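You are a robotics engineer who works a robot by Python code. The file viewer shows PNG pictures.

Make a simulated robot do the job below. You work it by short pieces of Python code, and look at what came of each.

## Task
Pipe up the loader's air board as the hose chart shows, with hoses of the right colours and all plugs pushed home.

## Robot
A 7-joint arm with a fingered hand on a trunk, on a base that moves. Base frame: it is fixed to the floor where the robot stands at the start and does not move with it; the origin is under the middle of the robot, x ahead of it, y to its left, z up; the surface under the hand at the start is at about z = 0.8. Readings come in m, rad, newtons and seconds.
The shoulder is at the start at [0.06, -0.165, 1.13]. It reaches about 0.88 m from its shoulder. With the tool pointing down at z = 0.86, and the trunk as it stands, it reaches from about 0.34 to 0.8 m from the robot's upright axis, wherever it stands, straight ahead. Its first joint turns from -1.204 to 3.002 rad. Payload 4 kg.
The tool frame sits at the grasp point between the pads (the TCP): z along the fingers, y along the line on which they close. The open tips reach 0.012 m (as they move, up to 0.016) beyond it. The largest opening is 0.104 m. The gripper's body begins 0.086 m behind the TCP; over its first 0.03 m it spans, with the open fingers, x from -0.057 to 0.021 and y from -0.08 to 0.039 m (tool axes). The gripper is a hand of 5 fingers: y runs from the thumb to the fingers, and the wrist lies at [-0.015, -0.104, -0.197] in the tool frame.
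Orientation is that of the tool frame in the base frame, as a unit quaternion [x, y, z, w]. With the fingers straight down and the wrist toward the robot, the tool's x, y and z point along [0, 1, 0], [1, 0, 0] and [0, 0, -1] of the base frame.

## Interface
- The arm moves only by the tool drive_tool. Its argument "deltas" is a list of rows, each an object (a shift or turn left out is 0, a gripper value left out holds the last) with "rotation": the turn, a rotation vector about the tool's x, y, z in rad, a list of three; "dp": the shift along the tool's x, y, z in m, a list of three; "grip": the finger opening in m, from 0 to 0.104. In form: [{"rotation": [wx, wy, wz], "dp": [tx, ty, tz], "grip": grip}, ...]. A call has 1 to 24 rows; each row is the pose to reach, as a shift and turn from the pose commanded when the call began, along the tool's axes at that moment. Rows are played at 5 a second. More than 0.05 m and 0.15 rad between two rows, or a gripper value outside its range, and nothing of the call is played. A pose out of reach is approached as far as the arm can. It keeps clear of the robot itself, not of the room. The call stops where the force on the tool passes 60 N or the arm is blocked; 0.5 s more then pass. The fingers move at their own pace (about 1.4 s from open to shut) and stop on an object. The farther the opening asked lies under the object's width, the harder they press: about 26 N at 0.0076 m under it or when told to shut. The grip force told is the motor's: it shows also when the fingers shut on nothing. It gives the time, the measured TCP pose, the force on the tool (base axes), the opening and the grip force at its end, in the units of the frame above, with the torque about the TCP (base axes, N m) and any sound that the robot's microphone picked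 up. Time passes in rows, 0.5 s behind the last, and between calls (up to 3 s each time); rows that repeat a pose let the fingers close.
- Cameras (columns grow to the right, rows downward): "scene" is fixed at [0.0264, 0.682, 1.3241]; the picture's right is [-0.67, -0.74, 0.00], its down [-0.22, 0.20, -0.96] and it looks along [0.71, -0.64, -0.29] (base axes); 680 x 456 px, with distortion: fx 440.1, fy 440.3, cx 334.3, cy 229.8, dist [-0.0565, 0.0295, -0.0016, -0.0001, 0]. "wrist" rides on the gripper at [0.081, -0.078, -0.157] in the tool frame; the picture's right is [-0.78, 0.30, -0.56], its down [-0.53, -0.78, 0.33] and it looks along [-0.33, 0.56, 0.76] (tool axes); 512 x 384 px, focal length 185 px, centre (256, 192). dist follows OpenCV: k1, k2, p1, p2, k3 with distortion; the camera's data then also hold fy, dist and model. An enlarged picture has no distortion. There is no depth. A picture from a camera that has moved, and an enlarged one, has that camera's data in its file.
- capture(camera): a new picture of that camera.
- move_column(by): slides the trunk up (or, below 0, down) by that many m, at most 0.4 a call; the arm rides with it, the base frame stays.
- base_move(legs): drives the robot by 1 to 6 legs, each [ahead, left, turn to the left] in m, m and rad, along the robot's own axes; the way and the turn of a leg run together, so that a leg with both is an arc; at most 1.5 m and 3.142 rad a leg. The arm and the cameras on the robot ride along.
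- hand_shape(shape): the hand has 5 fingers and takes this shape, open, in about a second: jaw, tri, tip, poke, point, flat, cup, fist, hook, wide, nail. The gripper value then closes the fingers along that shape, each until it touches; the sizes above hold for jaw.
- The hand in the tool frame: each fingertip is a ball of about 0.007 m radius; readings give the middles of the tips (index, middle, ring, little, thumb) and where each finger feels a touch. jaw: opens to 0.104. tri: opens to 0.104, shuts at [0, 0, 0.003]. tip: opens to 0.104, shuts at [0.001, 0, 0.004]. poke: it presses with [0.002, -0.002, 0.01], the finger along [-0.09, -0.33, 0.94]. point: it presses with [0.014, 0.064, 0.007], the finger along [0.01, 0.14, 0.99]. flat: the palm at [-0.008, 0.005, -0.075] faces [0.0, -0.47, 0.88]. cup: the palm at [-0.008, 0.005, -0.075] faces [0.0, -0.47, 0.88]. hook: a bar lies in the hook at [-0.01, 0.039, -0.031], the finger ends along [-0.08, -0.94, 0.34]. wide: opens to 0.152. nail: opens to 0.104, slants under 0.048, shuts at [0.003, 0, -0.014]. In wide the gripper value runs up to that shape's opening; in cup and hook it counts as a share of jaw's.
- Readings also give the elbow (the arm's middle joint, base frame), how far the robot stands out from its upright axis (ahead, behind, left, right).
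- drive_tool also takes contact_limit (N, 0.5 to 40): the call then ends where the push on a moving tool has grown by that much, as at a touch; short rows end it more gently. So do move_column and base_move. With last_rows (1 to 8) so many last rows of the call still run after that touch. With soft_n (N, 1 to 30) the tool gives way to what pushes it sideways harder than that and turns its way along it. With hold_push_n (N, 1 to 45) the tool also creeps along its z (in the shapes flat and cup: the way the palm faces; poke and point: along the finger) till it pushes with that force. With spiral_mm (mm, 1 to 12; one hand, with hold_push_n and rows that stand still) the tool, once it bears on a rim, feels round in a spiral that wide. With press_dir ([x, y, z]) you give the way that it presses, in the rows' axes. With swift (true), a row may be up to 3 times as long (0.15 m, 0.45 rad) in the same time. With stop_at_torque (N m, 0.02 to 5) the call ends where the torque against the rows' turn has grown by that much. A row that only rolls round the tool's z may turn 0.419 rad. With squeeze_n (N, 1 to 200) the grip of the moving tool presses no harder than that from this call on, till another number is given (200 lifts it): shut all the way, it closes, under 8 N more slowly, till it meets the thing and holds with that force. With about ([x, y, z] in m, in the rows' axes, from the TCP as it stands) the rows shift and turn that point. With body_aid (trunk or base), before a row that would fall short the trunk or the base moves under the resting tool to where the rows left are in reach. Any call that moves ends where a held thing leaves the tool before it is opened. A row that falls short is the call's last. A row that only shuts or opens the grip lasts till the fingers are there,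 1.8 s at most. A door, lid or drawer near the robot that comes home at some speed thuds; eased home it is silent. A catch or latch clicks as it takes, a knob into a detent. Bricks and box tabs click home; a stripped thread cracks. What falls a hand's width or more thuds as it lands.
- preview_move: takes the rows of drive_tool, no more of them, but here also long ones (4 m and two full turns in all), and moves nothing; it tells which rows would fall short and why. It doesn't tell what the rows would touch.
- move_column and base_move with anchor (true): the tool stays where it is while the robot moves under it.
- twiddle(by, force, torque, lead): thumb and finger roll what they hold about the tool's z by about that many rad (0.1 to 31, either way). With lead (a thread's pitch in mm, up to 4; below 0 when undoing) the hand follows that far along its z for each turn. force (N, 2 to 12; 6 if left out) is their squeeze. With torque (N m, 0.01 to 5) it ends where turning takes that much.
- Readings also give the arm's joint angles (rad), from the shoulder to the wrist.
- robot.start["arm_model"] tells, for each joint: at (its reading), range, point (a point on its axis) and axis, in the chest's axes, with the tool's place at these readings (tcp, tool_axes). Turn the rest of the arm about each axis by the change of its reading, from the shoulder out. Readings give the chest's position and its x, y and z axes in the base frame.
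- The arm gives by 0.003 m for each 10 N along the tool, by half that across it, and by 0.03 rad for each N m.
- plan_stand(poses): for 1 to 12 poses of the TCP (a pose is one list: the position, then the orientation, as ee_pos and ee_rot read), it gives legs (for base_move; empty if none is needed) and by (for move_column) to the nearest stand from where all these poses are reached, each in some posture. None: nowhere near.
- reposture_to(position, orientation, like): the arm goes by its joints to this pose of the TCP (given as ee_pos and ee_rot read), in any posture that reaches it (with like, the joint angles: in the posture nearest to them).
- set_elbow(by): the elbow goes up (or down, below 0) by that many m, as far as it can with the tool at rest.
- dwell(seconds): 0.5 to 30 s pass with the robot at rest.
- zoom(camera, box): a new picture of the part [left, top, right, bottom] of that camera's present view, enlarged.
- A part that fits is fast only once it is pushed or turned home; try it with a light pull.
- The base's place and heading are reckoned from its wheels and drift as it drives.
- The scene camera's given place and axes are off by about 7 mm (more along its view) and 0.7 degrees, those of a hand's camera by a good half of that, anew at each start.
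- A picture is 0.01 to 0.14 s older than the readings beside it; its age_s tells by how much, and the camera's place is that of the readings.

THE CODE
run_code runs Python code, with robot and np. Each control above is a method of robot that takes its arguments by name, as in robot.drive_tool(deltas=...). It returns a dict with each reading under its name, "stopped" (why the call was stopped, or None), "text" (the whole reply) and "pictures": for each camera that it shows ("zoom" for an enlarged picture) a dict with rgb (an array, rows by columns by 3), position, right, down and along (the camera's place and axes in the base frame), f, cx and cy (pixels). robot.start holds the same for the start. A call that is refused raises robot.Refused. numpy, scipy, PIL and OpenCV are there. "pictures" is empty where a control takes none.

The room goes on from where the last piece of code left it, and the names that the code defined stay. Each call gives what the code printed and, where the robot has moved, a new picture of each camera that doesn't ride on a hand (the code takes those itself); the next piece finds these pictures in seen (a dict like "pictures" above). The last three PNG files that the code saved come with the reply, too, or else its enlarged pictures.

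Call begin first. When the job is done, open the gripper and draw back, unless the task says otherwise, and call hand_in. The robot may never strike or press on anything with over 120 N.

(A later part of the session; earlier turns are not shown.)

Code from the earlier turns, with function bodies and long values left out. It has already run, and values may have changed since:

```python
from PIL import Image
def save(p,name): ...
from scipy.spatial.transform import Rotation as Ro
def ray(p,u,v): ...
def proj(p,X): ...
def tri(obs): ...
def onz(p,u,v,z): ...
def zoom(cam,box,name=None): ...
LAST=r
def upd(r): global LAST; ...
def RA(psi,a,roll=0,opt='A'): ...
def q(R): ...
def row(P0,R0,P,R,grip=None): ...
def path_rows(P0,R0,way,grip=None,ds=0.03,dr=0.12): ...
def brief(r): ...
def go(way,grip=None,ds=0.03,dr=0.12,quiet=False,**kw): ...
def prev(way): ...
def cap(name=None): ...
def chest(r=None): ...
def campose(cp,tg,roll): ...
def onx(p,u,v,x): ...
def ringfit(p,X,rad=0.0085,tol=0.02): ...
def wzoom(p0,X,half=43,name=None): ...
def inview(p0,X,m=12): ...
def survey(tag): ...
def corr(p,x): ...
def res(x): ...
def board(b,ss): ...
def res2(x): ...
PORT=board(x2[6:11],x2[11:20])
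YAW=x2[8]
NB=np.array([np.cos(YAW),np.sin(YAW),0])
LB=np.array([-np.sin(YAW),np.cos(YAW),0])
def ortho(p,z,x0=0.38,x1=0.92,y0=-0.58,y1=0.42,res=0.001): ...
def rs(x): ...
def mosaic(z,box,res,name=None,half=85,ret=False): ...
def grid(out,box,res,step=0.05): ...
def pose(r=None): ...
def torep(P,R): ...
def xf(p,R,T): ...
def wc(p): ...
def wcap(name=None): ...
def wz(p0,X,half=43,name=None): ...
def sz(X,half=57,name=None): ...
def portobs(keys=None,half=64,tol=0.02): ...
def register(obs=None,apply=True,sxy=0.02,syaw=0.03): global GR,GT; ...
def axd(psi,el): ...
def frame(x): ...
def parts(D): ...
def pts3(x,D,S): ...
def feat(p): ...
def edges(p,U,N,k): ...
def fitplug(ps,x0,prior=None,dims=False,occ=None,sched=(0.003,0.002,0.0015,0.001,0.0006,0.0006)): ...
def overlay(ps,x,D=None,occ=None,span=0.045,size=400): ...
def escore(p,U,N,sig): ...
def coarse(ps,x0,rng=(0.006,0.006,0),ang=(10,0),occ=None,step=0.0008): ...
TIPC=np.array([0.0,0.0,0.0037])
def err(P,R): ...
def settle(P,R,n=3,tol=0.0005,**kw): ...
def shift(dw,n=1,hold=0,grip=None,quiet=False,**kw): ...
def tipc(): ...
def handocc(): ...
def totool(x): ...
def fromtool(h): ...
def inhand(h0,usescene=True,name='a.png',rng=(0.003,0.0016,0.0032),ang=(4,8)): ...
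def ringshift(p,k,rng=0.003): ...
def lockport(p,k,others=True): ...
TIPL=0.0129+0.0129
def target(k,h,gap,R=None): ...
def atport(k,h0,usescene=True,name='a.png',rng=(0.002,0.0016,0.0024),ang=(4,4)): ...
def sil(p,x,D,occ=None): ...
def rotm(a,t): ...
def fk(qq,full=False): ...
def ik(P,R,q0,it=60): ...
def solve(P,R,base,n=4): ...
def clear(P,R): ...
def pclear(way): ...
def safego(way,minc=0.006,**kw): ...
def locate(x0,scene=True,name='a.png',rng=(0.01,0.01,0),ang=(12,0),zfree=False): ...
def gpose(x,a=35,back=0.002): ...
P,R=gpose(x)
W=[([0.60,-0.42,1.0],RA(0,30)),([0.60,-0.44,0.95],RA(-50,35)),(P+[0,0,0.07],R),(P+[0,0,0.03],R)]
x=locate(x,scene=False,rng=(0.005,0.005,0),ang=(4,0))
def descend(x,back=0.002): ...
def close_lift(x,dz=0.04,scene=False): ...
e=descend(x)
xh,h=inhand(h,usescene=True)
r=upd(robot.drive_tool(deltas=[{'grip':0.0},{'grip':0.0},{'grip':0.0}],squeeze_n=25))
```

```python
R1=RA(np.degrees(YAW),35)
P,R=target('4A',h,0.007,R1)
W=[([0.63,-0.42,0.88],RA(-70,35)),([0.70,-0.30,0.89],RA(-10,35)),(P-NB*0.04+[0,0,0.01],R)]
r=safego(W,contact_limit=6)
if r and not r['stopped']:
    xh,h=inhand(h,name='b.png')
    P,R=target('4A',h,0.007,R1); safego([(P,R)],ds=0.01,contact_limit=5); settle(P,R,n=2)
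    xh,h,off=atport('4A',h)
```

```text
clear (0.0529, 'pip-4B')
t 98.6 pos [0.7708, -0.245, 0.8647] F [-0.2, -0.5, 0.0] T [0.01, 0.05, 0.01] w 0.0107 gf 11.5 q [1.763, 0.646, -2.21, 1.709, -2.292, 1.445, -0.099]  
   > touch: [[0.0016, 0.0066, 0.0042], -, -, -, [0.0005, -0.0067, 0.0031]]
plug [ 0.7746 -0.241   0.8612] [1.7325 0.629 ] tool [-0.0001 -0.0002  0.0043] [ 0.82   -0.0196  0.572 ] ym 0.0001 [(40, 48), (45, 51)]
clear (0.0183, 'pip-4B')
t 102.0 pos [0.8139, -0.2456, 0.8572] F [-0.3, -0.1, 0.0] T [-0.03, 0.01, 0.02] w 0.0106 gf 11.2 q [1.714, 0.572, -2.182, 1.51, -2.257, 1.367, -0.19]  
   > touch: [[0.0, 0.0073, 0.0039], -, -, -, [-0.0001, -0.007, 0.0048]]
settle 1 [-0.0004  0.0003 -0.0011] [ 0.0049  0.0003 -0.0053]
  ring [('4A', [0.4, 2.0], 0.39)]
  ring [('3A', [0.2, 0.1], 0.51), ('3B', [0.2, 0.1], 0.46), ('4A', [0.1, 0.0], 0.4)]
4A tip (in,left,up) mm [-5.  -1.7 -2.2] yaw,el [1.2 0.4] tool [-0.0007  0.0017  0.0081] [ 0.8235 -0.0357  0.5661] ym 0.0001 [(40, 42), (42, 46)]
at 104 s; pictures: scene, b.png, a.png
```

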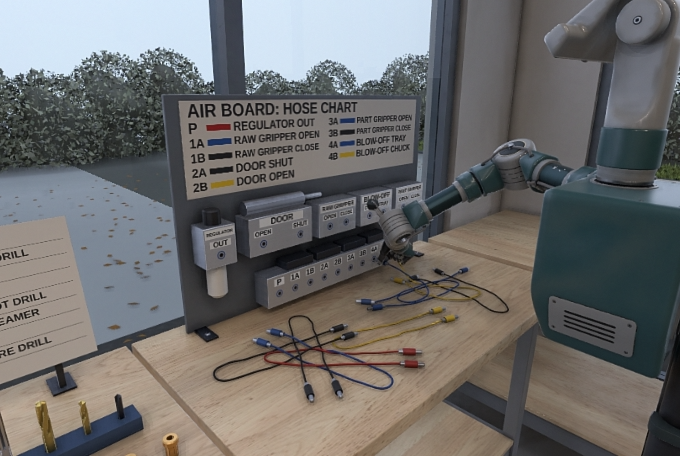

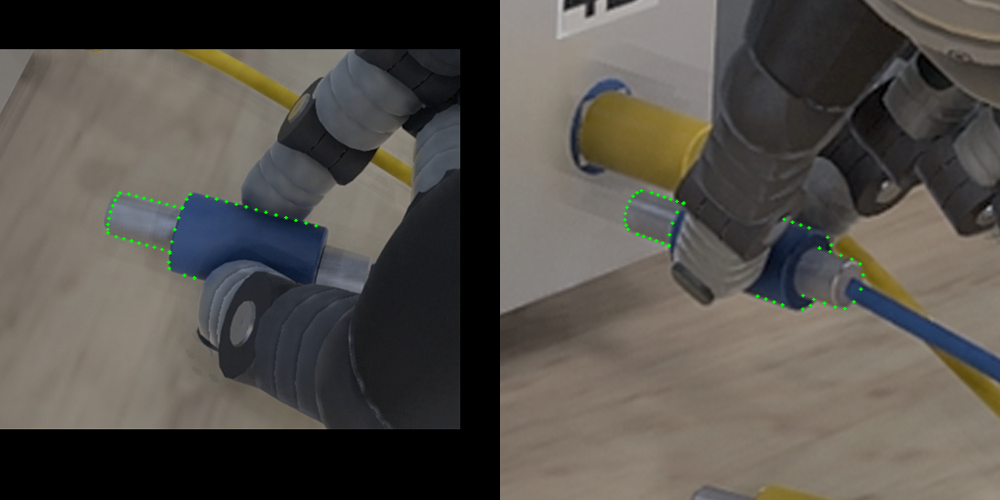

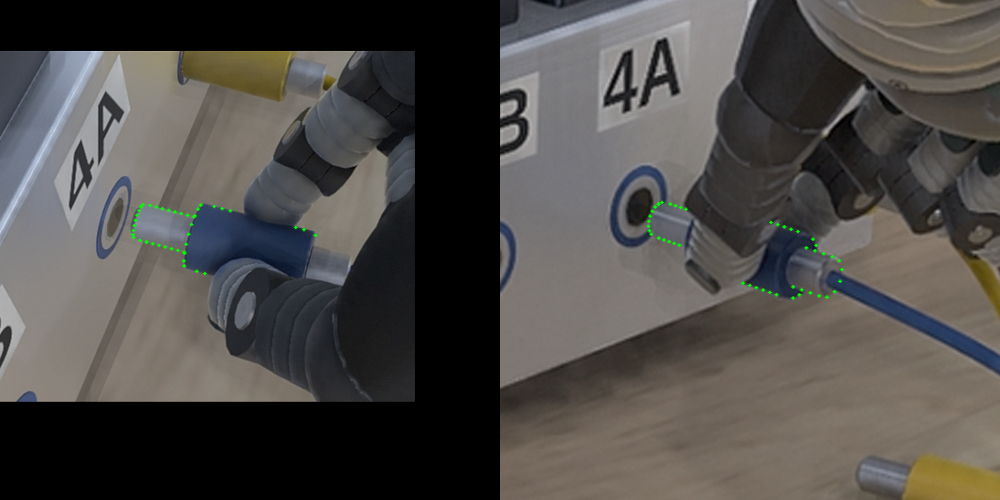

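```python
def align(k,x,h,off,gap=0.003,n=4,tol=0.0007,usescene=True):
    for i in range(n):
        d=axd(x[3],x[4]);w=np.cross(d,NB)
        if np.hypot(off[1],off[2])<tol and np.linalg.norm(w)<0.04: break
        if np.linalg.norm(w)<0.02: w=w*0
        P0,R0=pose();tip=P0+R0@(h[0]+TIPL*h[1]);dt=NB*(-gap-off[0])*0.7-LB*off[1]-np.array([0,0,off[2]])
        Rw=Ro.from_rotvec(w).as_matrix();P=tip+dt+Rw@(P0-tip);rw=row(P0,R0,P,Rw@R0)
        r=upd(robot.drive_tool(deltas=[rw,rw],contact_limit=5))
        if r['stopped']: brief(r)
        x,h,off=atport(k,h,usescene)
    return x,h,off
def feed(k,off,lim=6):
    Pb=pose()[0];dist=-off[0]+0.009
    shift(NB*dist,n=int(np.ceil(dist/0.0013)),contact_limit=lim)
    adv=(pose()[0]-Pb)@NB+off[0];print('tip depth by arm',round(adv*1000,1));return adv
xh,h,off=align('4A',xh,h,off)
if np.hypot(off[1],off[2])<0.001:
    adv=feed('4A',off)
    xh,h,off=atport('4A',h,rng=(0.003,0.0016,0.0016),ang=(0,0))
```

```text
ring [('4A', [1.2, 1.3], 0.32)]
  ring [('3A', [0.2, 0.1], 0.51), ('3B', [0.2, 0.2], 0.46), ('4A', [0.0, 0.0], 0.38)]
4A tip (in,left,up) mm [-3.6  1.3  0.1] yaw,el [0.1 0.1] tool [-0.0002  0.0006  0.0078] [ 0.8236 -0.0363  0.566 ] ym 0.0001 [(44, 45), (42, 48)]
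  ring [('4A', [0.5, 0.8], 0.3)]
  ring [('3A', [0.1, -0.0], 0.51), ('3B', [0.0, -0.0], 0.46), ('4A', [-0.2, -0.0], 0.38)]
4A tip (in,left,up) mm [-3.1 -1.4  0.3] yaw,el [-1.4  0.6] tool [0.0029 0.0017 0.0069] [ 0.8296 -0.0102  0.5582] ym 0.0002 [(46, 50), (40, 48)]
  ring [('4A', [1.1, 0.9], 0.34)]
  ring [('3A', [0.1, 0.1], 0.51), ('3B', [0.1, 0.1], 0.46), ('4A', [-0.0, 0.0], 0.37)]
4A tip (in,left,up) mm [-3.5 -0.  -0.4] yaw,el [-0.5  0.1] tool [0.0003 0.0017 0.0074] [ 0.8299 -0.0066  0.5578] ym -0.0008 [(38, 42), (43, 46)]
t 108.7 pos [0.8227, -0.2416, 0.8588] F [-1.3, -1.5, 0.9] T [-0.03, -0.05, -0.03] w 0.0074 gf 23.9 q [1.707, 0.546, -2.169, 1.459, -2.232, 1.365, -0.232] STOP stopped in row 8: the force on the tool changed by as much as was asked; the commanded pose now lies on the row's line, as far along as the tool got
   > touch: [[0.0005, 0.0067, 0.0049], -, -, -, [0.0004, -0.0041, 0.0039]]
   > stopped in row 8: the force on the tool changed by as much as was asked; the commanded pose now lies on the row's line, as far along as the tool got
tip depth by arm 3.9
  ring [('4A', [0.3, 0.9], 0.22)]
  ring [('3A', [0.1, -0.0], 0.51), ('3B', [-0.0, -0.0], 0.46), ('4A', [-0.2, -0.0], 0.35)]
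4A tip (in,left,up) mm [ 3.1 -0.2 -0.2] yaw,el [-0.5  2.7] tool [-0.0017  0.0013  0.0089] [ 0.855  -0.0059  0.5186] ym 0.0 [(27, 27), (34, 40)]
at 109 s; pictures: scene, a.png
```

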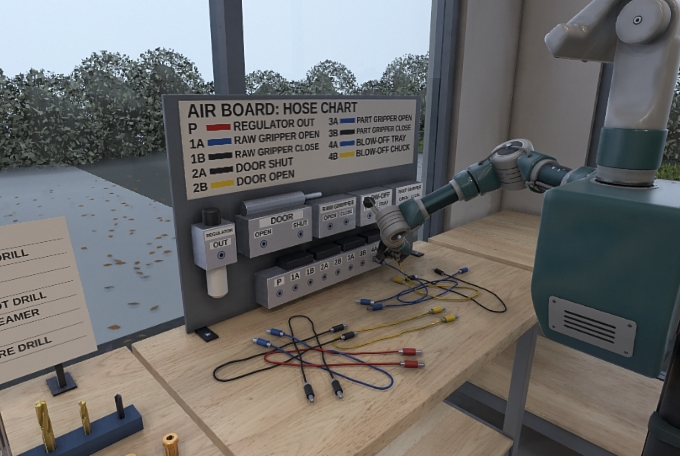

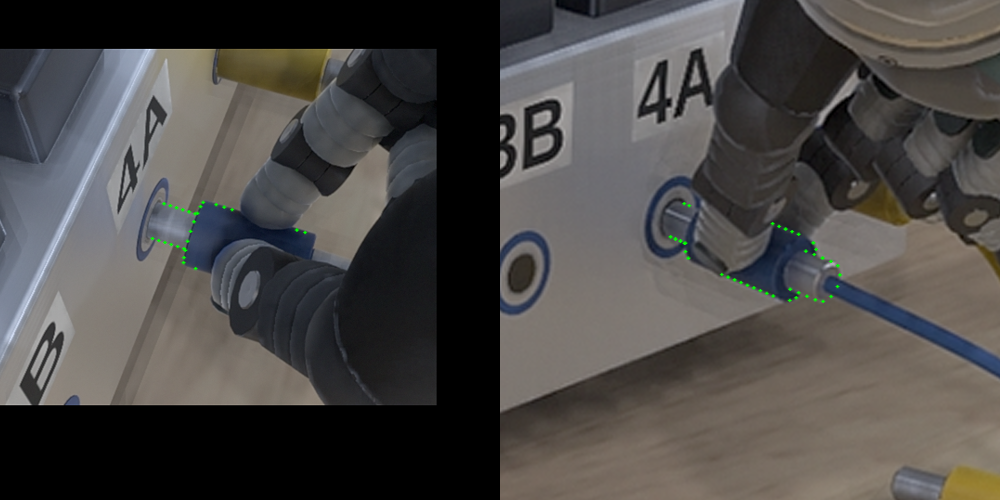

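```python
def home(k,depth,lim=18,extra=0.005,dz=0):
    Pb=pose()[0];dist=0.013-depth+extra
    r=shift(NB*dist+[0,0,dz],n=min(24,int(np.ceil(dist/0.001))),contact_limit=lim)
    print('moved',np.round(1000*(pose()[0]-Pb),1));return r
r=home('4A',0.0031,dz=0.0008)
xh,h,off=atport('4A',h,rng=(0.004,0.0016,0.0016),ang=(0,0))
```

```text
t 112.0 pos [0.8331, -0.2419, 0.8647] F [-11.0, -3.0, 11.1] T [-0.03, 0.12, -0.08] w 0.0066 gf 25.5 q [1.696, 0.52, -2.159, 1.389, -2.211, 1.349, -0.272]  
   > touch: [[-0.0031, 0.0062, 0.0083], -, -, -, [-0.0054, -0.0031, 0.0067]]
moved [10.4 -0.3  5.9]
  ring [('4A', [1.2, 0.7], 0.15)]
  ring [('3A', [0.1, -0.1], 0.53), ('3B', [0.0, -0.0], 0.46), ('4A', [-0.3, 0.0], 0.22)]
4A tip (in,left,up) mm [12.8  0.9  3.1] yaw,el [0.2 3. ] tool [-0.0038  0.      0.0107] [ 0.8566 -0.0221  0.5156] ym 0.002 [(10, 16), (18, 36)]
at 112 s; pictures: scene, a.png
```

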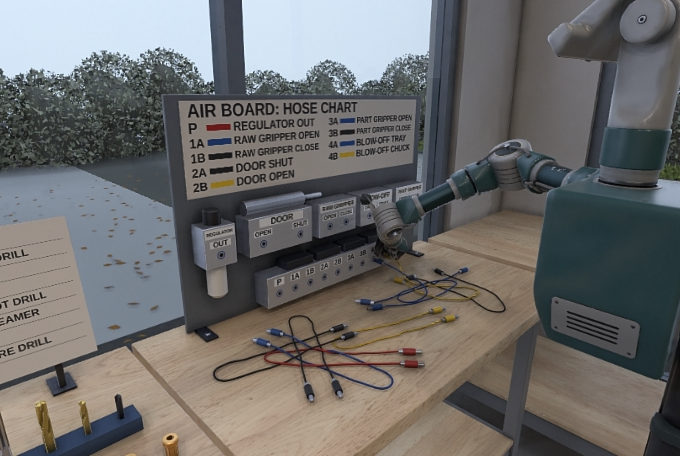

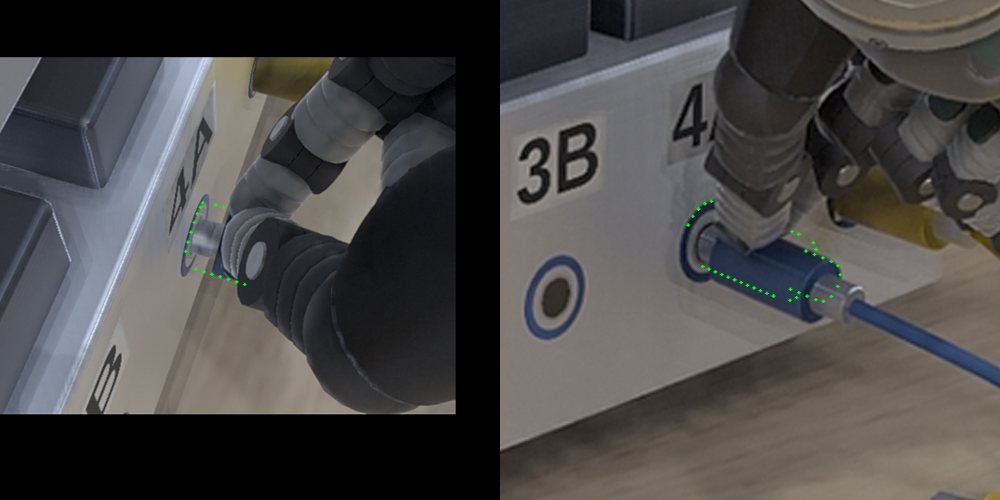

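```python
shift(-NB*0.004,n=2)
shift([0,0,0],n=1,grip=0.028)
shift(-NB*0.008,n=3,hold=1)
x0=np.r_[PORT['4A']-NB*(TIPL-0.005),YAW,0]
xh,h,off=atport('4A',totool(x0),rng=(0.004,0.0016,0.003),ang=(4,8))
print(tipc()-xh[:3],LAST['fingertips'])
```

```text
t 112.6 pos [0.8328, -0.2418, 0.8647] F [-2.9, -4.1, 9.4] T [-0.04, 0.03, -0.07] w 0.0067 gf 25.1 q [1.7, 0.525, -2.159, 1.401, -2.217, 1.353, -0.267]  
   > touch: [[-0.003, 0.0065, 0.0083], -, -, -, [-0.0037, -0.0036, 0.0063]]
t 115.0 pos [0.8334, -0.2419, 0.8669] F [0.09, 0.1, -0.02] T [0.03, -0.02, -0.02] w 0.0261 gf 0.0 q [1.709, 0.532, -2.157, 1.415, -2.217, 1.358, -0.265]  
t 115.9 pos [0.8261, -0.2427, 0.8591] F [-0.1, -0.8, -0.3] T [-0.03, 0.01, 0.01] w 0.0261 gf 0.1 q [1.702, 0.545, -2.164, 1.449, -2.234, 1.365, -0.237]  
  ring [('4A', [1.0, 0.5], 0.21)]
  ring [('3A', [0.1, -0.0], 0.51), ('3B', [0.0, -0.1], 0.43)]
4A tip (in,left,up) mm [ 6.7 -0.5 -0.9] yaw,el [0.7 1.3] tool [-0.0018  0.001   0.0093] [ 0.8401 -0.0285  0.5416] ym -0.0004 [(39, 39), (29, 35)]
[-0.0017  0.001   0.0056] [[-0.0002, 0.0211, 0.0042], [-0.0091, -0.0044, -0.0468], [-0.0252, -0.0077, -0.0547], [-0.0362, -0.0079, -0.0606], [-0.0002, -0.0219, 0.0035]]
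at 116 s; pictures: scene, a.png
```

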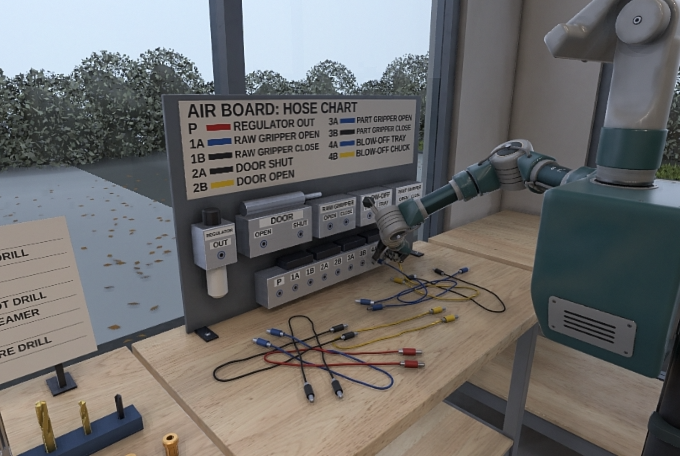

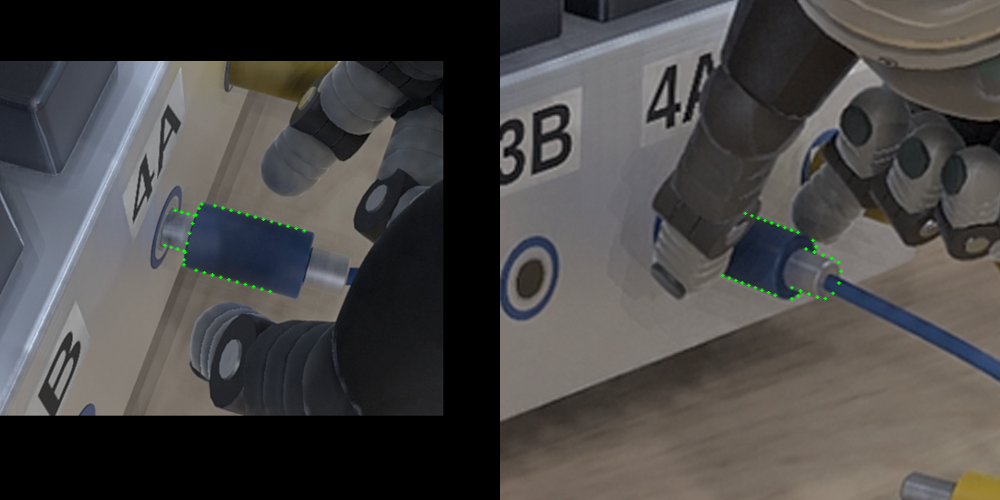

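```python
def regrip(k,x,back=0.004,up=0.0):
    e=x[:3]-NB*back+[0,0,up]-tipc(); shift(e,n=2,hold=1,quiet=True,contact_limit=4)
    x,h,off=atport(k,totool(x),rng=(0.002,0.0016,0.002),ang=(0,0),name='b.png'); print('tipc-plug',np.round(1000*(tipc()-x[:3]),1))
    return x,h,off
xh,h,off=regrip('4A',xh)
r=upd(robot.drive_tool(deltas=[{'grip':0.0}],squeeze_n=200)); brief(r); print(r['fingertips'])
r=home('4A',0.0067)
xh,h,off=atport('4A',h,rng=(0.004,0.0016,0.0024),ang=(0,0))
```

```text
ring [('4A', [0.6, 0.4], 0.23)]
  ring [('3A', [0.2, 0.1], 0.5), ('3B', [0.1, 0.2], 0.43), ('4A', [-0.1, 0.0], 0.22)]
4A tip (in,left,up) mm [6.7 0.  0.3] yaw,el [1.7 3.2] tool [0.0052 0.0004 0.0062] [ 0.8581 -0.0479  0.5113] ym -0.0004 [(45, 45), (27, 28)]
tipc-plug [-5.7  0.4 -0.8]
t 118.2 pos [0.8224, -0.2435, 0.8532] F [-0.15, -0.31, 0.1] T [-0.02, -0.03, -0.03] w 0.0068 gf 26.0 q [1.693, 0.546, -2.168, 1.452, -2.241, 1.363, -0.225]  
   > touch: [[0.0014, 0.0067, 0.0041], -, -, -, [0.0012, -0.0073, 0.0022]]
[[0.0014, 0.0113, 0.004], [-0.0079, -0.0028, -0.0533], [-0.0252, -0.0071, -0.0607], [-0.0358, -0.0084, -0.0665], [-0.0002, -0.0118, 0.002]]
t 121.2 pos [0.825, -0.2434, 0.852] F [-8.5, -1.0, 2.9] T [0.0, -0.01, -0.09] w 0.0071 gf 25.7 q [1.686, 0.538, -2.162, 1.426, -2.227, 1.36, -0.244] STOP stopped in row 12: the force on the tool changed by as much as was asked; the commanded pose now lies on the row's line, as far along as the tool got
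   > touch: [[0.0003, 0.0069, 0.004], -, -, -, [-0.0015, -0.0071, 0.0016]]
   > stopped in row 12: the force on the tool changed by as much as was asked; the commanded pose now lies on the row's line, as far along as the tool got
moved [ 2.6  0.1 -1.2]
  ring [('4A', [1.2, 1.4], 0.2)]
  ring [('3A', [0.2, 0.2], 0.5), ('3B', [0.1, 0.2], 0.44), ('4A', [-0.1, 0.0], 0.31)]
4A tip (in,left,up) mm [ 6.7 -0.1  0.1] yaw,el [3.1 3.6] tool [0.0033 0.0009 0.0041] [ 0.8648 -0.0802  0.4957] ym -0.0001 [(36, 37), (29, 35)]
at 121 s; pictures: scene, b.png, a.png
```

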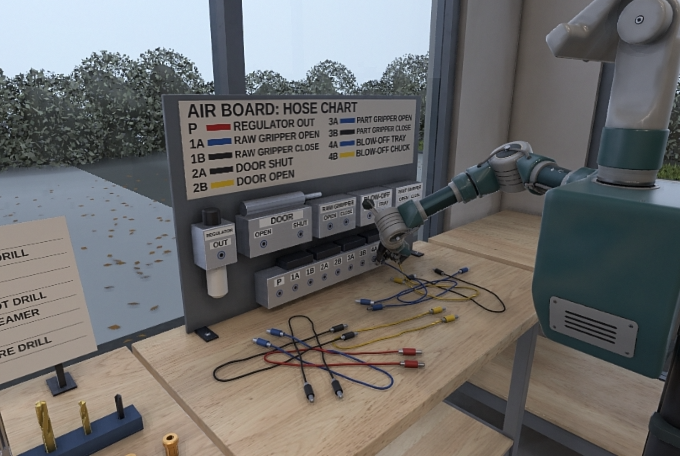

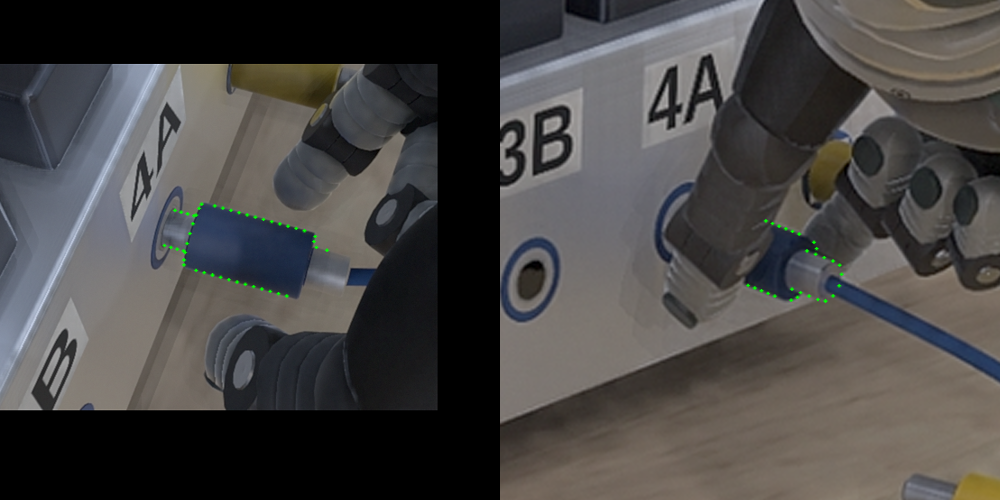

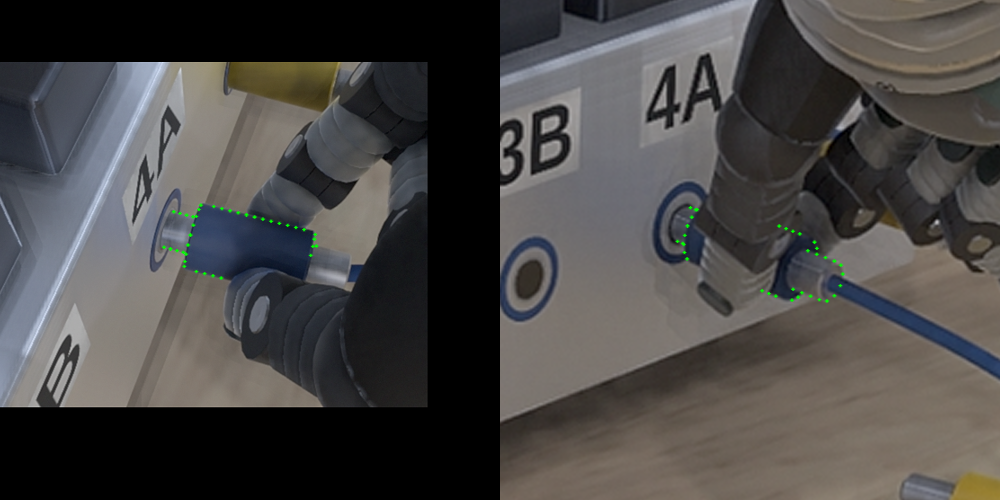

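```python
shift(LB*0.0008+[0,0,0.0012],n=1,hold=1)
r=home('4A',0.0067,lim=18,extra=0.004)
xh,h,off=atport('4A',h,rng=(0.004,0.0016,0.0024),ang=(4,4))
```

```text
t 121.8 pos [0.8249, -0.2428, 0.8535] F [-5.8, -1.4, -1.4] T [0.0, 0.0, -0.04] w 0.0065 gf 25.7 q [1.688, 0.541, -2.164, 1.436, -2.238, 1.36, -0.236]  
   > touch: [[-0.0002, 0.0075, 0.005], -, -, -, [-0.0012, -0.0055, 0.0024]]
t 124.3 pos [0.8279, -0.2426, 0.8543] F [-19.6, -2.0, 1.6] T [0.04, 0.06, -0.18] w 0.0064 gf 26.4 q [1.681, 0.525, -2.157, 1.395, -2.218, 1.351, -0.267]  
   > touch: [[0.0004, 0.0074, 0.0043], -, -, -, [-0.003, -0.0054, 0.001]]
moved [3.  0.2 0.8]
  ring [('4A', [1.4, 1.1], 0.16)]
  ring [('3A', [0.1, -0.0], 0.51), ('3B', [0.0, -0.0], 0.43), ('4A', [-0.2, -0.1], 0.29)]
4A tip (in,left,up) mm [7.1 0.2 0.5] yaw,el [4.4 3.7] tool [0.0001 0.0021 0.0043] [ 0.8672 -0.095   0.4889] ym 0.0006 [(27, 27), (25, 32)]
at 124 s; pictures: scene, a.png
```

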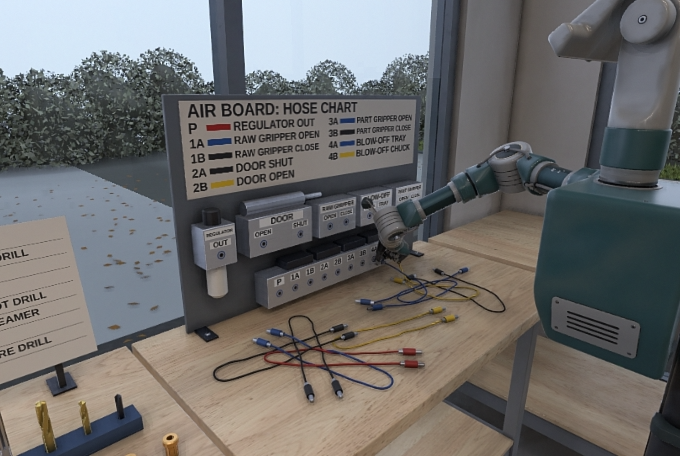

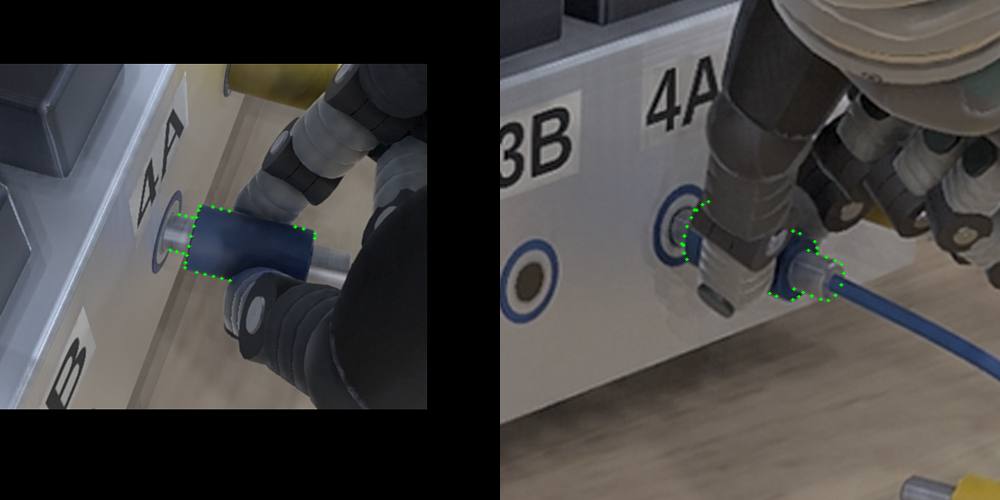

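```python
def turn(w,piv,dw=(0,0,0),n=2,hold=1,**kw):
    P0,R0=pose();rows=[]
    for i in range(n+hold):
        f=min(1,(i+1)/n);Rw=Ro.from_rotvec(np.array(w)*f).as_matrix();rows.append(row(P0,R0,piv+Rw@(P0-piv)+np.array(dw)*f,Rw@R0))
    r=upd(robot.drive_tool(deltas=rows,**kw));brief(r);return r
shift(-NB*0.007,n=3,hold=2)
turn(np.radians([0,0,-5]),PORT['4A']-NB*0.005,[0,0,0.001],n=3,hold=2)
xh,h,off=atport('4A',h,rng=(0.004,0.0016,0.0024),ang=(4,4))
```

```text
t 125.3 pos [0.827, -0.2425, 0.8534] F [-10.47, -2.47, 1.77] T [-0.01, 0.03, -0.11] w 0.0064 gf 26.1 q [1.684, 0.534, -2.159, 1.417, -2.231, 1.354, -0.253]  
   > touch: [[0.0007, 0.0074, 0.005], -, -, -, [-0.0034, -0.0058, 0.0009]]
t 126.4 pos [0.8274, -0.2415, 0.8547] F [-6.24, -2.79, 0.23] T [-0.02, 0.01, -0.1] w 0.0065 gf 26.2 q [1.67, 0.499, -2.14, 1.37, -2.185, 1.414, -0.216]  
   > touch: [[0.0004, 0.0078, 0.005], -, -, -, [-0.003, -0.0053, 0.0012]]
  ring [('4A', [0.2, 1.2], 0.14)]
  ring [('3A', [0.1, -0.0], 0.51), ('3B', [0.0, -0.0], 0.44), ('4A', [-0.3, 0.0], 0.25)]
4A tip (in,left,up) mm [ 6.9 -0.8 -1.2] yaw,el [1.3 0. ] tool [0.0002 0.0025 0.005 ] [ 0.8272 -0.1287  0.5469] ym 0.0015 [(29, 29), (26, 31)]
at 126 s; pictures: scene, a.png
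```

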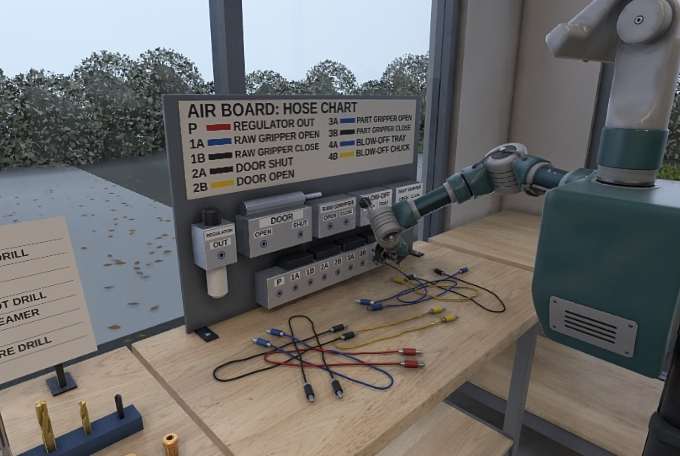

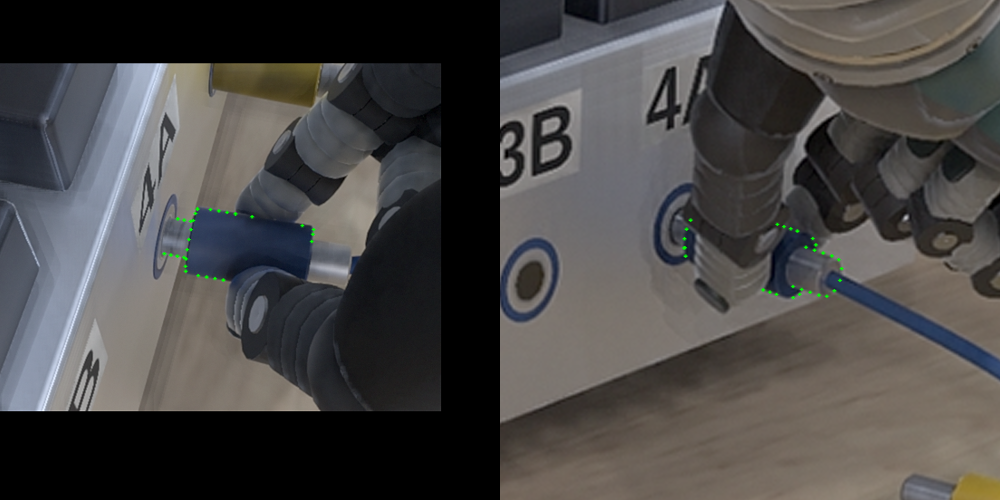

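```python
Pb=pose()[0]
turn(np.radians([0,0,-2]),PORT['4A']-NB*0.005,NB*0.014,n=14,hold=0,contact_limit=20)
print(pose()[0]-Pb,LAST['fingertips'])
xh,h,off=atport('4A',h,rng=(0.004,0.0016,0.0024),ang=(4,4))
```

```text
t 129.5 pos [0.8338, -0.2413, 0.8553] F [-23.4, -3.0, 2.6] T [0.01, 0.07, -0.2] w 0.0062 gf 26.1 q [1.651, 0.457, -2.128, 1.288, -2.155, 1.426, -0.234]  
   > touch: [[0.0001, 0.0074, 0.0047], -, -, -, [-0.0094, -0.005, 0.0001]]
[0.0064 0.0002 0.0006] [[0.0007, 0.0125, 0.0044], [-0.0083, -0.0024, -0.0577], [-0.0248, -0.0035, -0.0659], [-0.0363, -0.0061, -0.0709], [-0.0098, -0.0084, -0.0003]]
no ring
  ring [('3A', [0.1, -0.0], 0.52), ('3B', [0.0, -0.0], 0.42), ('4A', [-0.3, 0.1], 0.18)]
4A tip (in,left,up) mm [ 8.3 -0.3 -2.1] yaw,el [ 3.3 -0.3] tool [-0.0045  0.0035  0.0035] [ 0.8158 -0.2024  0.5418] ym 0.0021 [(18, 23), (24, 31)]
at 130 s; pictures: scene, a.png
```

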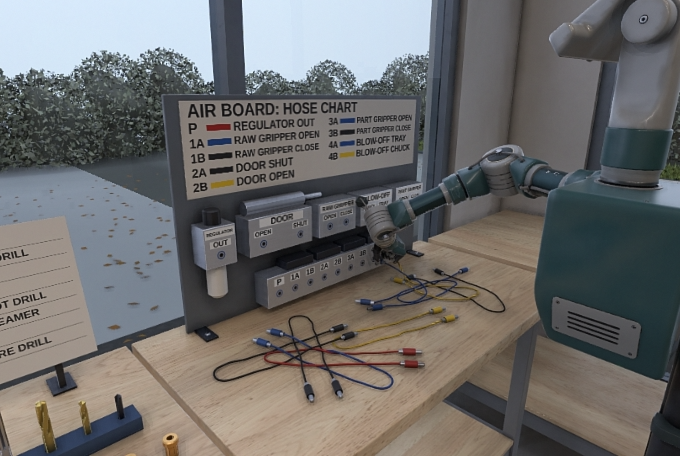

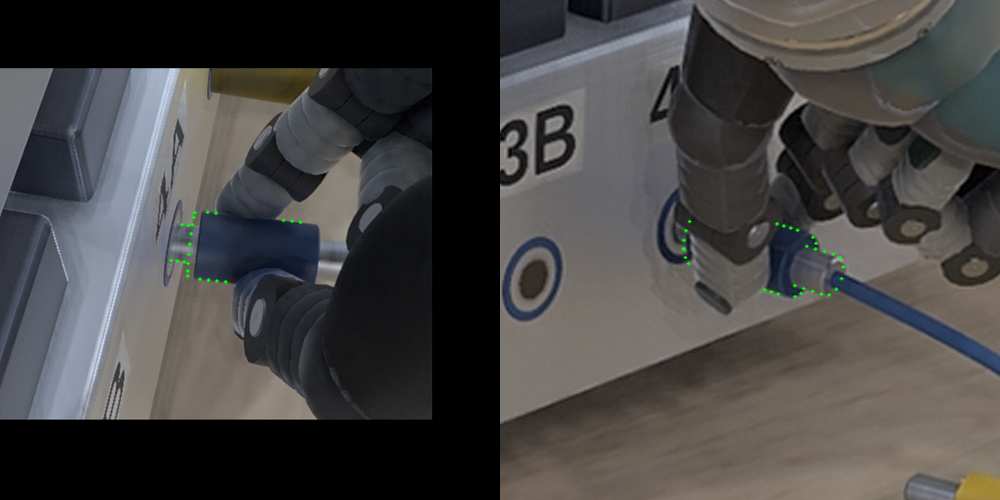

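```python
print(clear(*pose()))
shift(LB*0.003+[0,0,0.0003],n=4,hold=2,contact_limit=8)
xh,h,off=atport('4A',h,rng=(0.004,0.0016,0.0024),ang=(4,4))
```

```text
(0.0, 'cam-face')
t 130.9 pos [0.8347, -0.2398, 0.8545] F [-23.2, -5.99, 3.15] T [-0.02, 0.1, -0.23] w 0.0061 gf 25.2 q [1.649, 0.45, -2.126, 1.281, -2.155, 1.431, -0.232]  
   > touch: [[0.0008, 0.0095, 0.0041], -, -, -, [-0.0096, -0.0034, -0.0006]]
no ring
  ring [('3A', [0.2, 0.2], 0.51), ('3B', [0.1, 0.2], 0.41), ('4A', [-0.2, 0.3], 0.16)]
4A tip (in,left,up) mm [ 5.8  0.3 -0.7] yaw,el [3.3 1.5] tool [-0.0064  0.005   0.0005] [ 0.8296 -0.2073  0.5185] ym 0.0029 [(24, 26), (18, 28)]
at 131 s; pictures: scene, a.png
```

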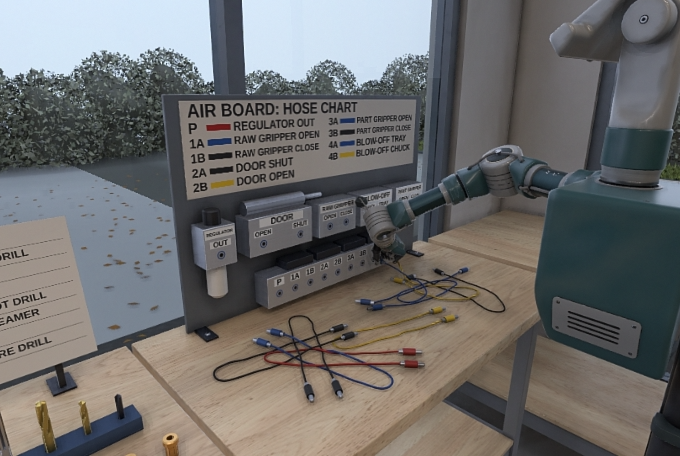

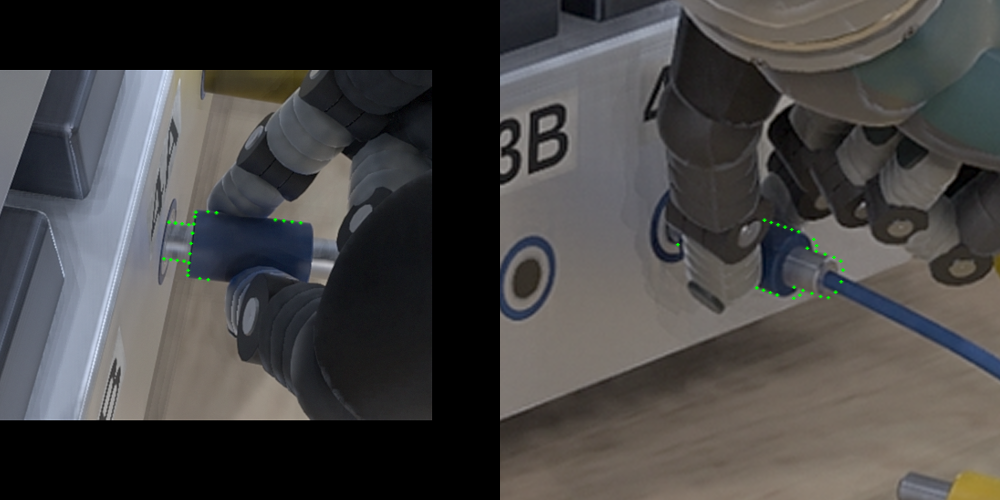

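```python
def unload(k=2500.,n=4):
    for i in range(n):
        F=np.array(LAST.get('mean force',LAST['ft_force']))
        if np.linalg.norm(F)<2.0: break
        d=F/k; shift(d,n=max(1,int(np.linalg.norm(d)/0.003)),hold=2,quiet=True)
    print('unloaded',LAST.get('mean force',LAST['ft_force']))
unload()
shift([0,0,0],n=1,grip=0.028)
R2=RA(np.degrees(YAW),62);Xp=PORT['4A']-NB*(TIPL-0.0067)
P2=Xp-NB*0.005-R2@TIPC
W=[(P2+[0,0,0.002],R2)]
print(clear(P2,R2),prev(W))
r=safego(W,minc=0.0,dr=0.08,contact_limit=4)
x0=np.r_[Xp,YAW,0]
xh,h,off=atport('4A',totool(x0),rng=(0.004,0.0016,0.003),ang=(4,8)); print('tipc-plug',np.round(1000*(tipc()-xh[:3]),1))
```

```text
unloaded [1.39, -1.22, -0.47]
t 135.4 pos [0.8297, -0.2403, 0.8547] F [0.5, -0.29, -0.09] T [0.0, 0.02, -0.03] w 0.0286 gf 0.1 q [1.667, 0.483, -2.129, 1.346, -2.175, 1.435, -0.208]  
(0.008, 'pip-4B') every row is in reach
clear (0.0094, 'pip-4B')
t 137.3 pos [0.8198, -0.2442, 0.8568] F [0.7, 0.5, 0.6] T [0.0, 0.02, 0.0] w 0.0286 gf 0.1 q [1.6, 0.597, -2.248, 1.611, -2.772, 1.424, 0.346]  
  ring [('4A', [0.5, 0.3], 0.46)]
  ring [('3A', [0.1, -0.1], 0.52), ('3B', [0.0, -0.0], 0.48), ('4A', [-0.2, -0.2], 0.3)]
4A tip (in,left,up) mm [ 7.3 -0.5 -0.7] yaw,el [0.9 0.2] tool [-0.     -0.0002  0.0121] [ 0.472  -0.013   0.8815] ym 0.0001 [(40, 40), (17, 20)]
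tipc-plug [-7.4 -0.4  4. ]
at 137 s; pictures: scene, a.png
```

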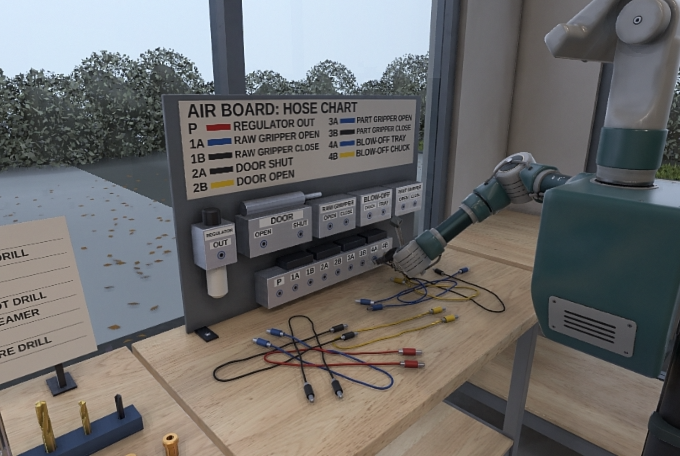

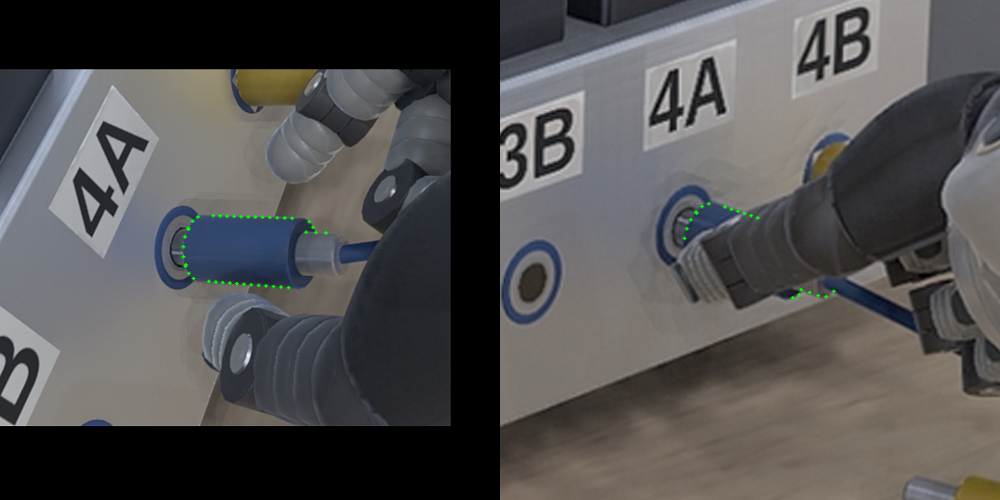

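```python
xh,h,off=regrip('4A',xh,back=0.005,up=0.0007)
r=upd(robot.drive_tool(deltas=[{'grip':0.0}],squeeze_n=200)); brief(r); print(r['fingertips'])
r=home('4A',0.0067,lim=26,extra=0.008);print(r['fingertips'])
xh,h,off=atport('4A',h,rng=(0.004,0.0016,0.0024),ang=(4,4))
```

```text
ring [('4A', [0.4, 0.8], 0.45)]
  ring [('3A', [0.1, -0.1], 0.53), ('3B', [0.0, -0.0], 0.48), ('4A', [-0.2, -0.2], 0.29)]
4A tip (in,left,up) mm [ 7.3 -0.5 -0.5] yaw,el [1.3 0.9] tool [ 0.0007 -0.001   0.007 ] [ 0.4849 -0.0218  0.8743] ym 0.0001 [(37, 38), (17, 20)]
tipc-plug [-3.3 -1.1  0.9]
t 140.8 pos [0.8243, -0.2451, 0.8541] F [-0.13, 0.25, 0.21] T [-0.03, -0.02, -0.04] w 0.0034 gf 25.6 q [1.593, 0.592, -2.246, 1.595, -2.77, 1.417, 0.346]  
   > touch: [[0.0012, 0.0059, 0.0034], -, -, -, [0.0, -0.0081, 0.0028]]
[[0.0008, 0.0089, 0.0035], [-0.0087, -0.0023, -0.0523], [-0.0252, -0.0061, -0.0599], [-0.0364, -0.0076, -0.0669], [-0.0007, -0.0128, 0.0032]]
t 143.9 pos [0.8269, -0.2444, 0.8551] F [-21.6, 1.5, 2.2] T [0.04, 0.04, -0.04] w 0.0034 gf 25.7 q [1.581, 0.571, -2.25, 1.552, -2.756, 1.391, 0.34]  
   > touch: [[-0.0002, 0.0061, 0.0042], -, -, -, [-0.0016, -0.0076, 0.0031]]
moved [2.6 0.7 1. ]
[[0.0008, 0.0089, 0.0035], [-0.0086, -0.0023, -0.0594], [-0.0255, -0.0047, -0.0664], [-0.0371, -0.0052, -0.0706], [-0.0025, -0.012, 0.0042]]
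  ring [('4A', [0.6, 1.3], 0.41)]
  ring [('3A', [0.1, -0.1], 0.52), ('3B', [0.0, -0.1], 0.48), ('4A', [-0.2, -0.2], 0.31)]
4A tip (in,left,up) mm [18.6  1.3  1.3] yaw,el [5.6 4.9] tool [ 0.0036 -0.0002  0.0152] [ 0.548  -0.0952  0.831 ] ym -0.0016 [(9, 13), (7, 9)]
at 144 s; pictures: scene, b.png, a.png
```

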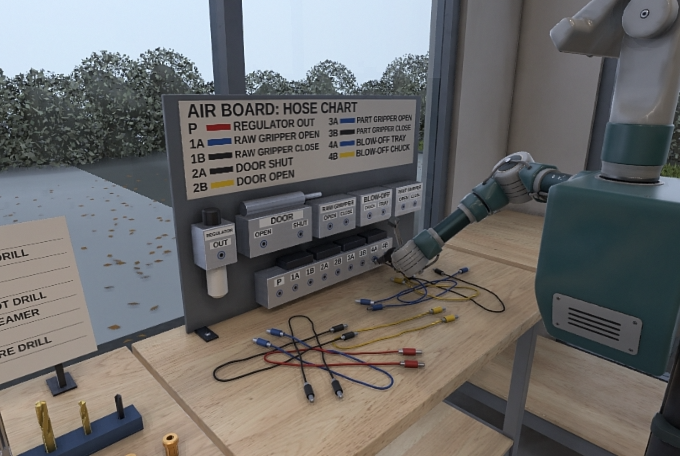

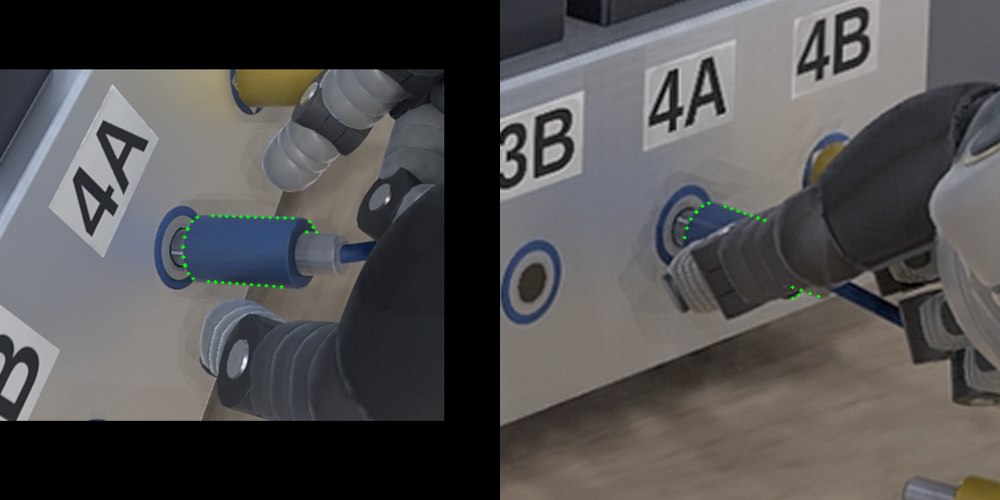

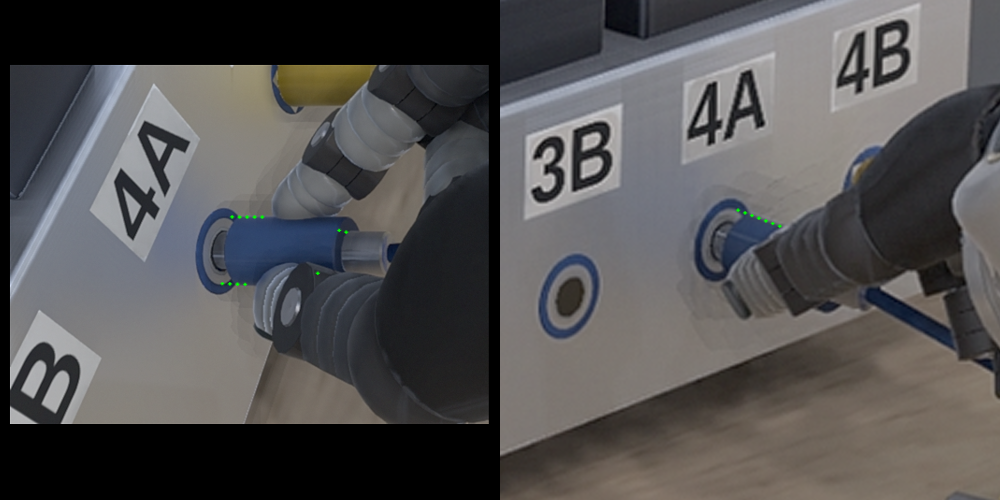

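```python
Pb=pose()[0]
shift(NB*0.006+[0,0,0.0005],n=8,contact_limit=12);print(pose()[0]-Pb,LAST['fingertips'])
x0=np.r_[Xp,YAW,0]
xh,h,off=atport('4A',totool(x0),rng=(0.006,0.0008,0.0008),ang=(4,4))
```

```text
t 145.9 pos [0.8306, -0.2432, 0.8555] F [-29.1, 1.7, 5.2] T [0.06, 0.07, -0.12] w 0.0033 gf 26.3 q [1.58, 0.562, -2.244, 1.531, -2.745, 1.379, 0.33]  
   > touch: [[-0.0003, 0.0058, 0.0051], -, -, -, [-0.0044, -0.0074, 0.0028]]
[0.0037 0.0012 0.0004] [[0.0008, 0.0089, 0.0035], [-0.0086, -0.0023, -0.0594], [-0.0255, -0.0047, -0.0664], [-0.0371, -0.0052, -0.0706], [-0.006, -0.0121, 0.0018]]
  ring [('4A', [-1.0, 1.1], 0.39)]
  ring [('3A', [0.1, -0.1], 0.54), ('3B', [0.0, -0.0], 0.49), ('4A', [-0.2, -0.2], 0.28)]
4A tip (in,left,up) mm [13.2  0.  -1.5] yaw,el [ 2.9 -3.1] tool [-0.0005  0.0009  0.0069] [ 0.4307 -0.0521  0.901 ] ym -0.0016 [(7, 11), (8, 9)]
at 146 s; pictures: scene, a.png
```

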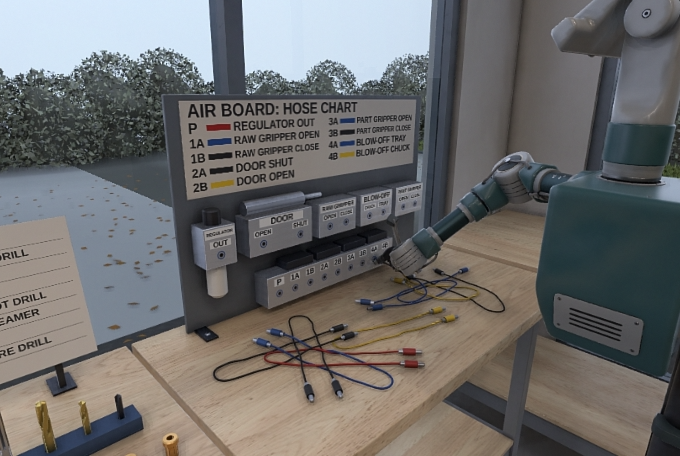

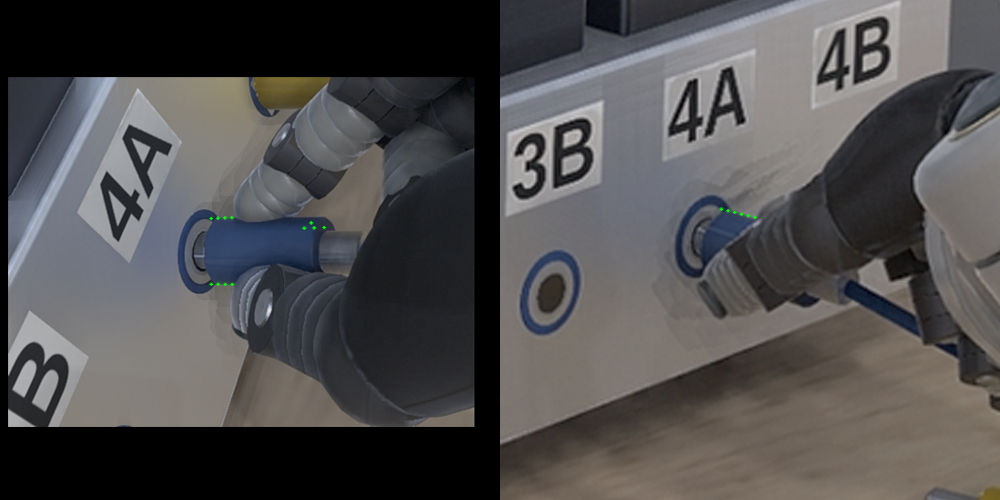

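```python
def pic(k,name='a.png'):
    p0=wcap();X=PORT[k]-NB*0.015;a=wz(p0,X,43)['rgb'];b=sz(X,57)['rgb'][36:420,84:596]
    Image.fromarray(np.hstack([a,b])).save(name)
shift(-NB*0.002+LB*0.001+[0,0,0.003],n=4,hold=2)
pic('4A')
```

```text
t 147.2 pos [0.8312, -0.2438, 0.8566] F [-22.99, 0.77, 2.07] T [0.07, 0.09, -0.12] w 0.0028 gf 26.0 q [1.583, 0.564, -2.243, 1.536, -2.745, 1.386, 0.33]  
   > touch: [[0.0, 0.006, 0.0047], -, -, -, [-0.0058, -0.0069, 0.002]]
at 147 s; pictures: scene, a.png
```

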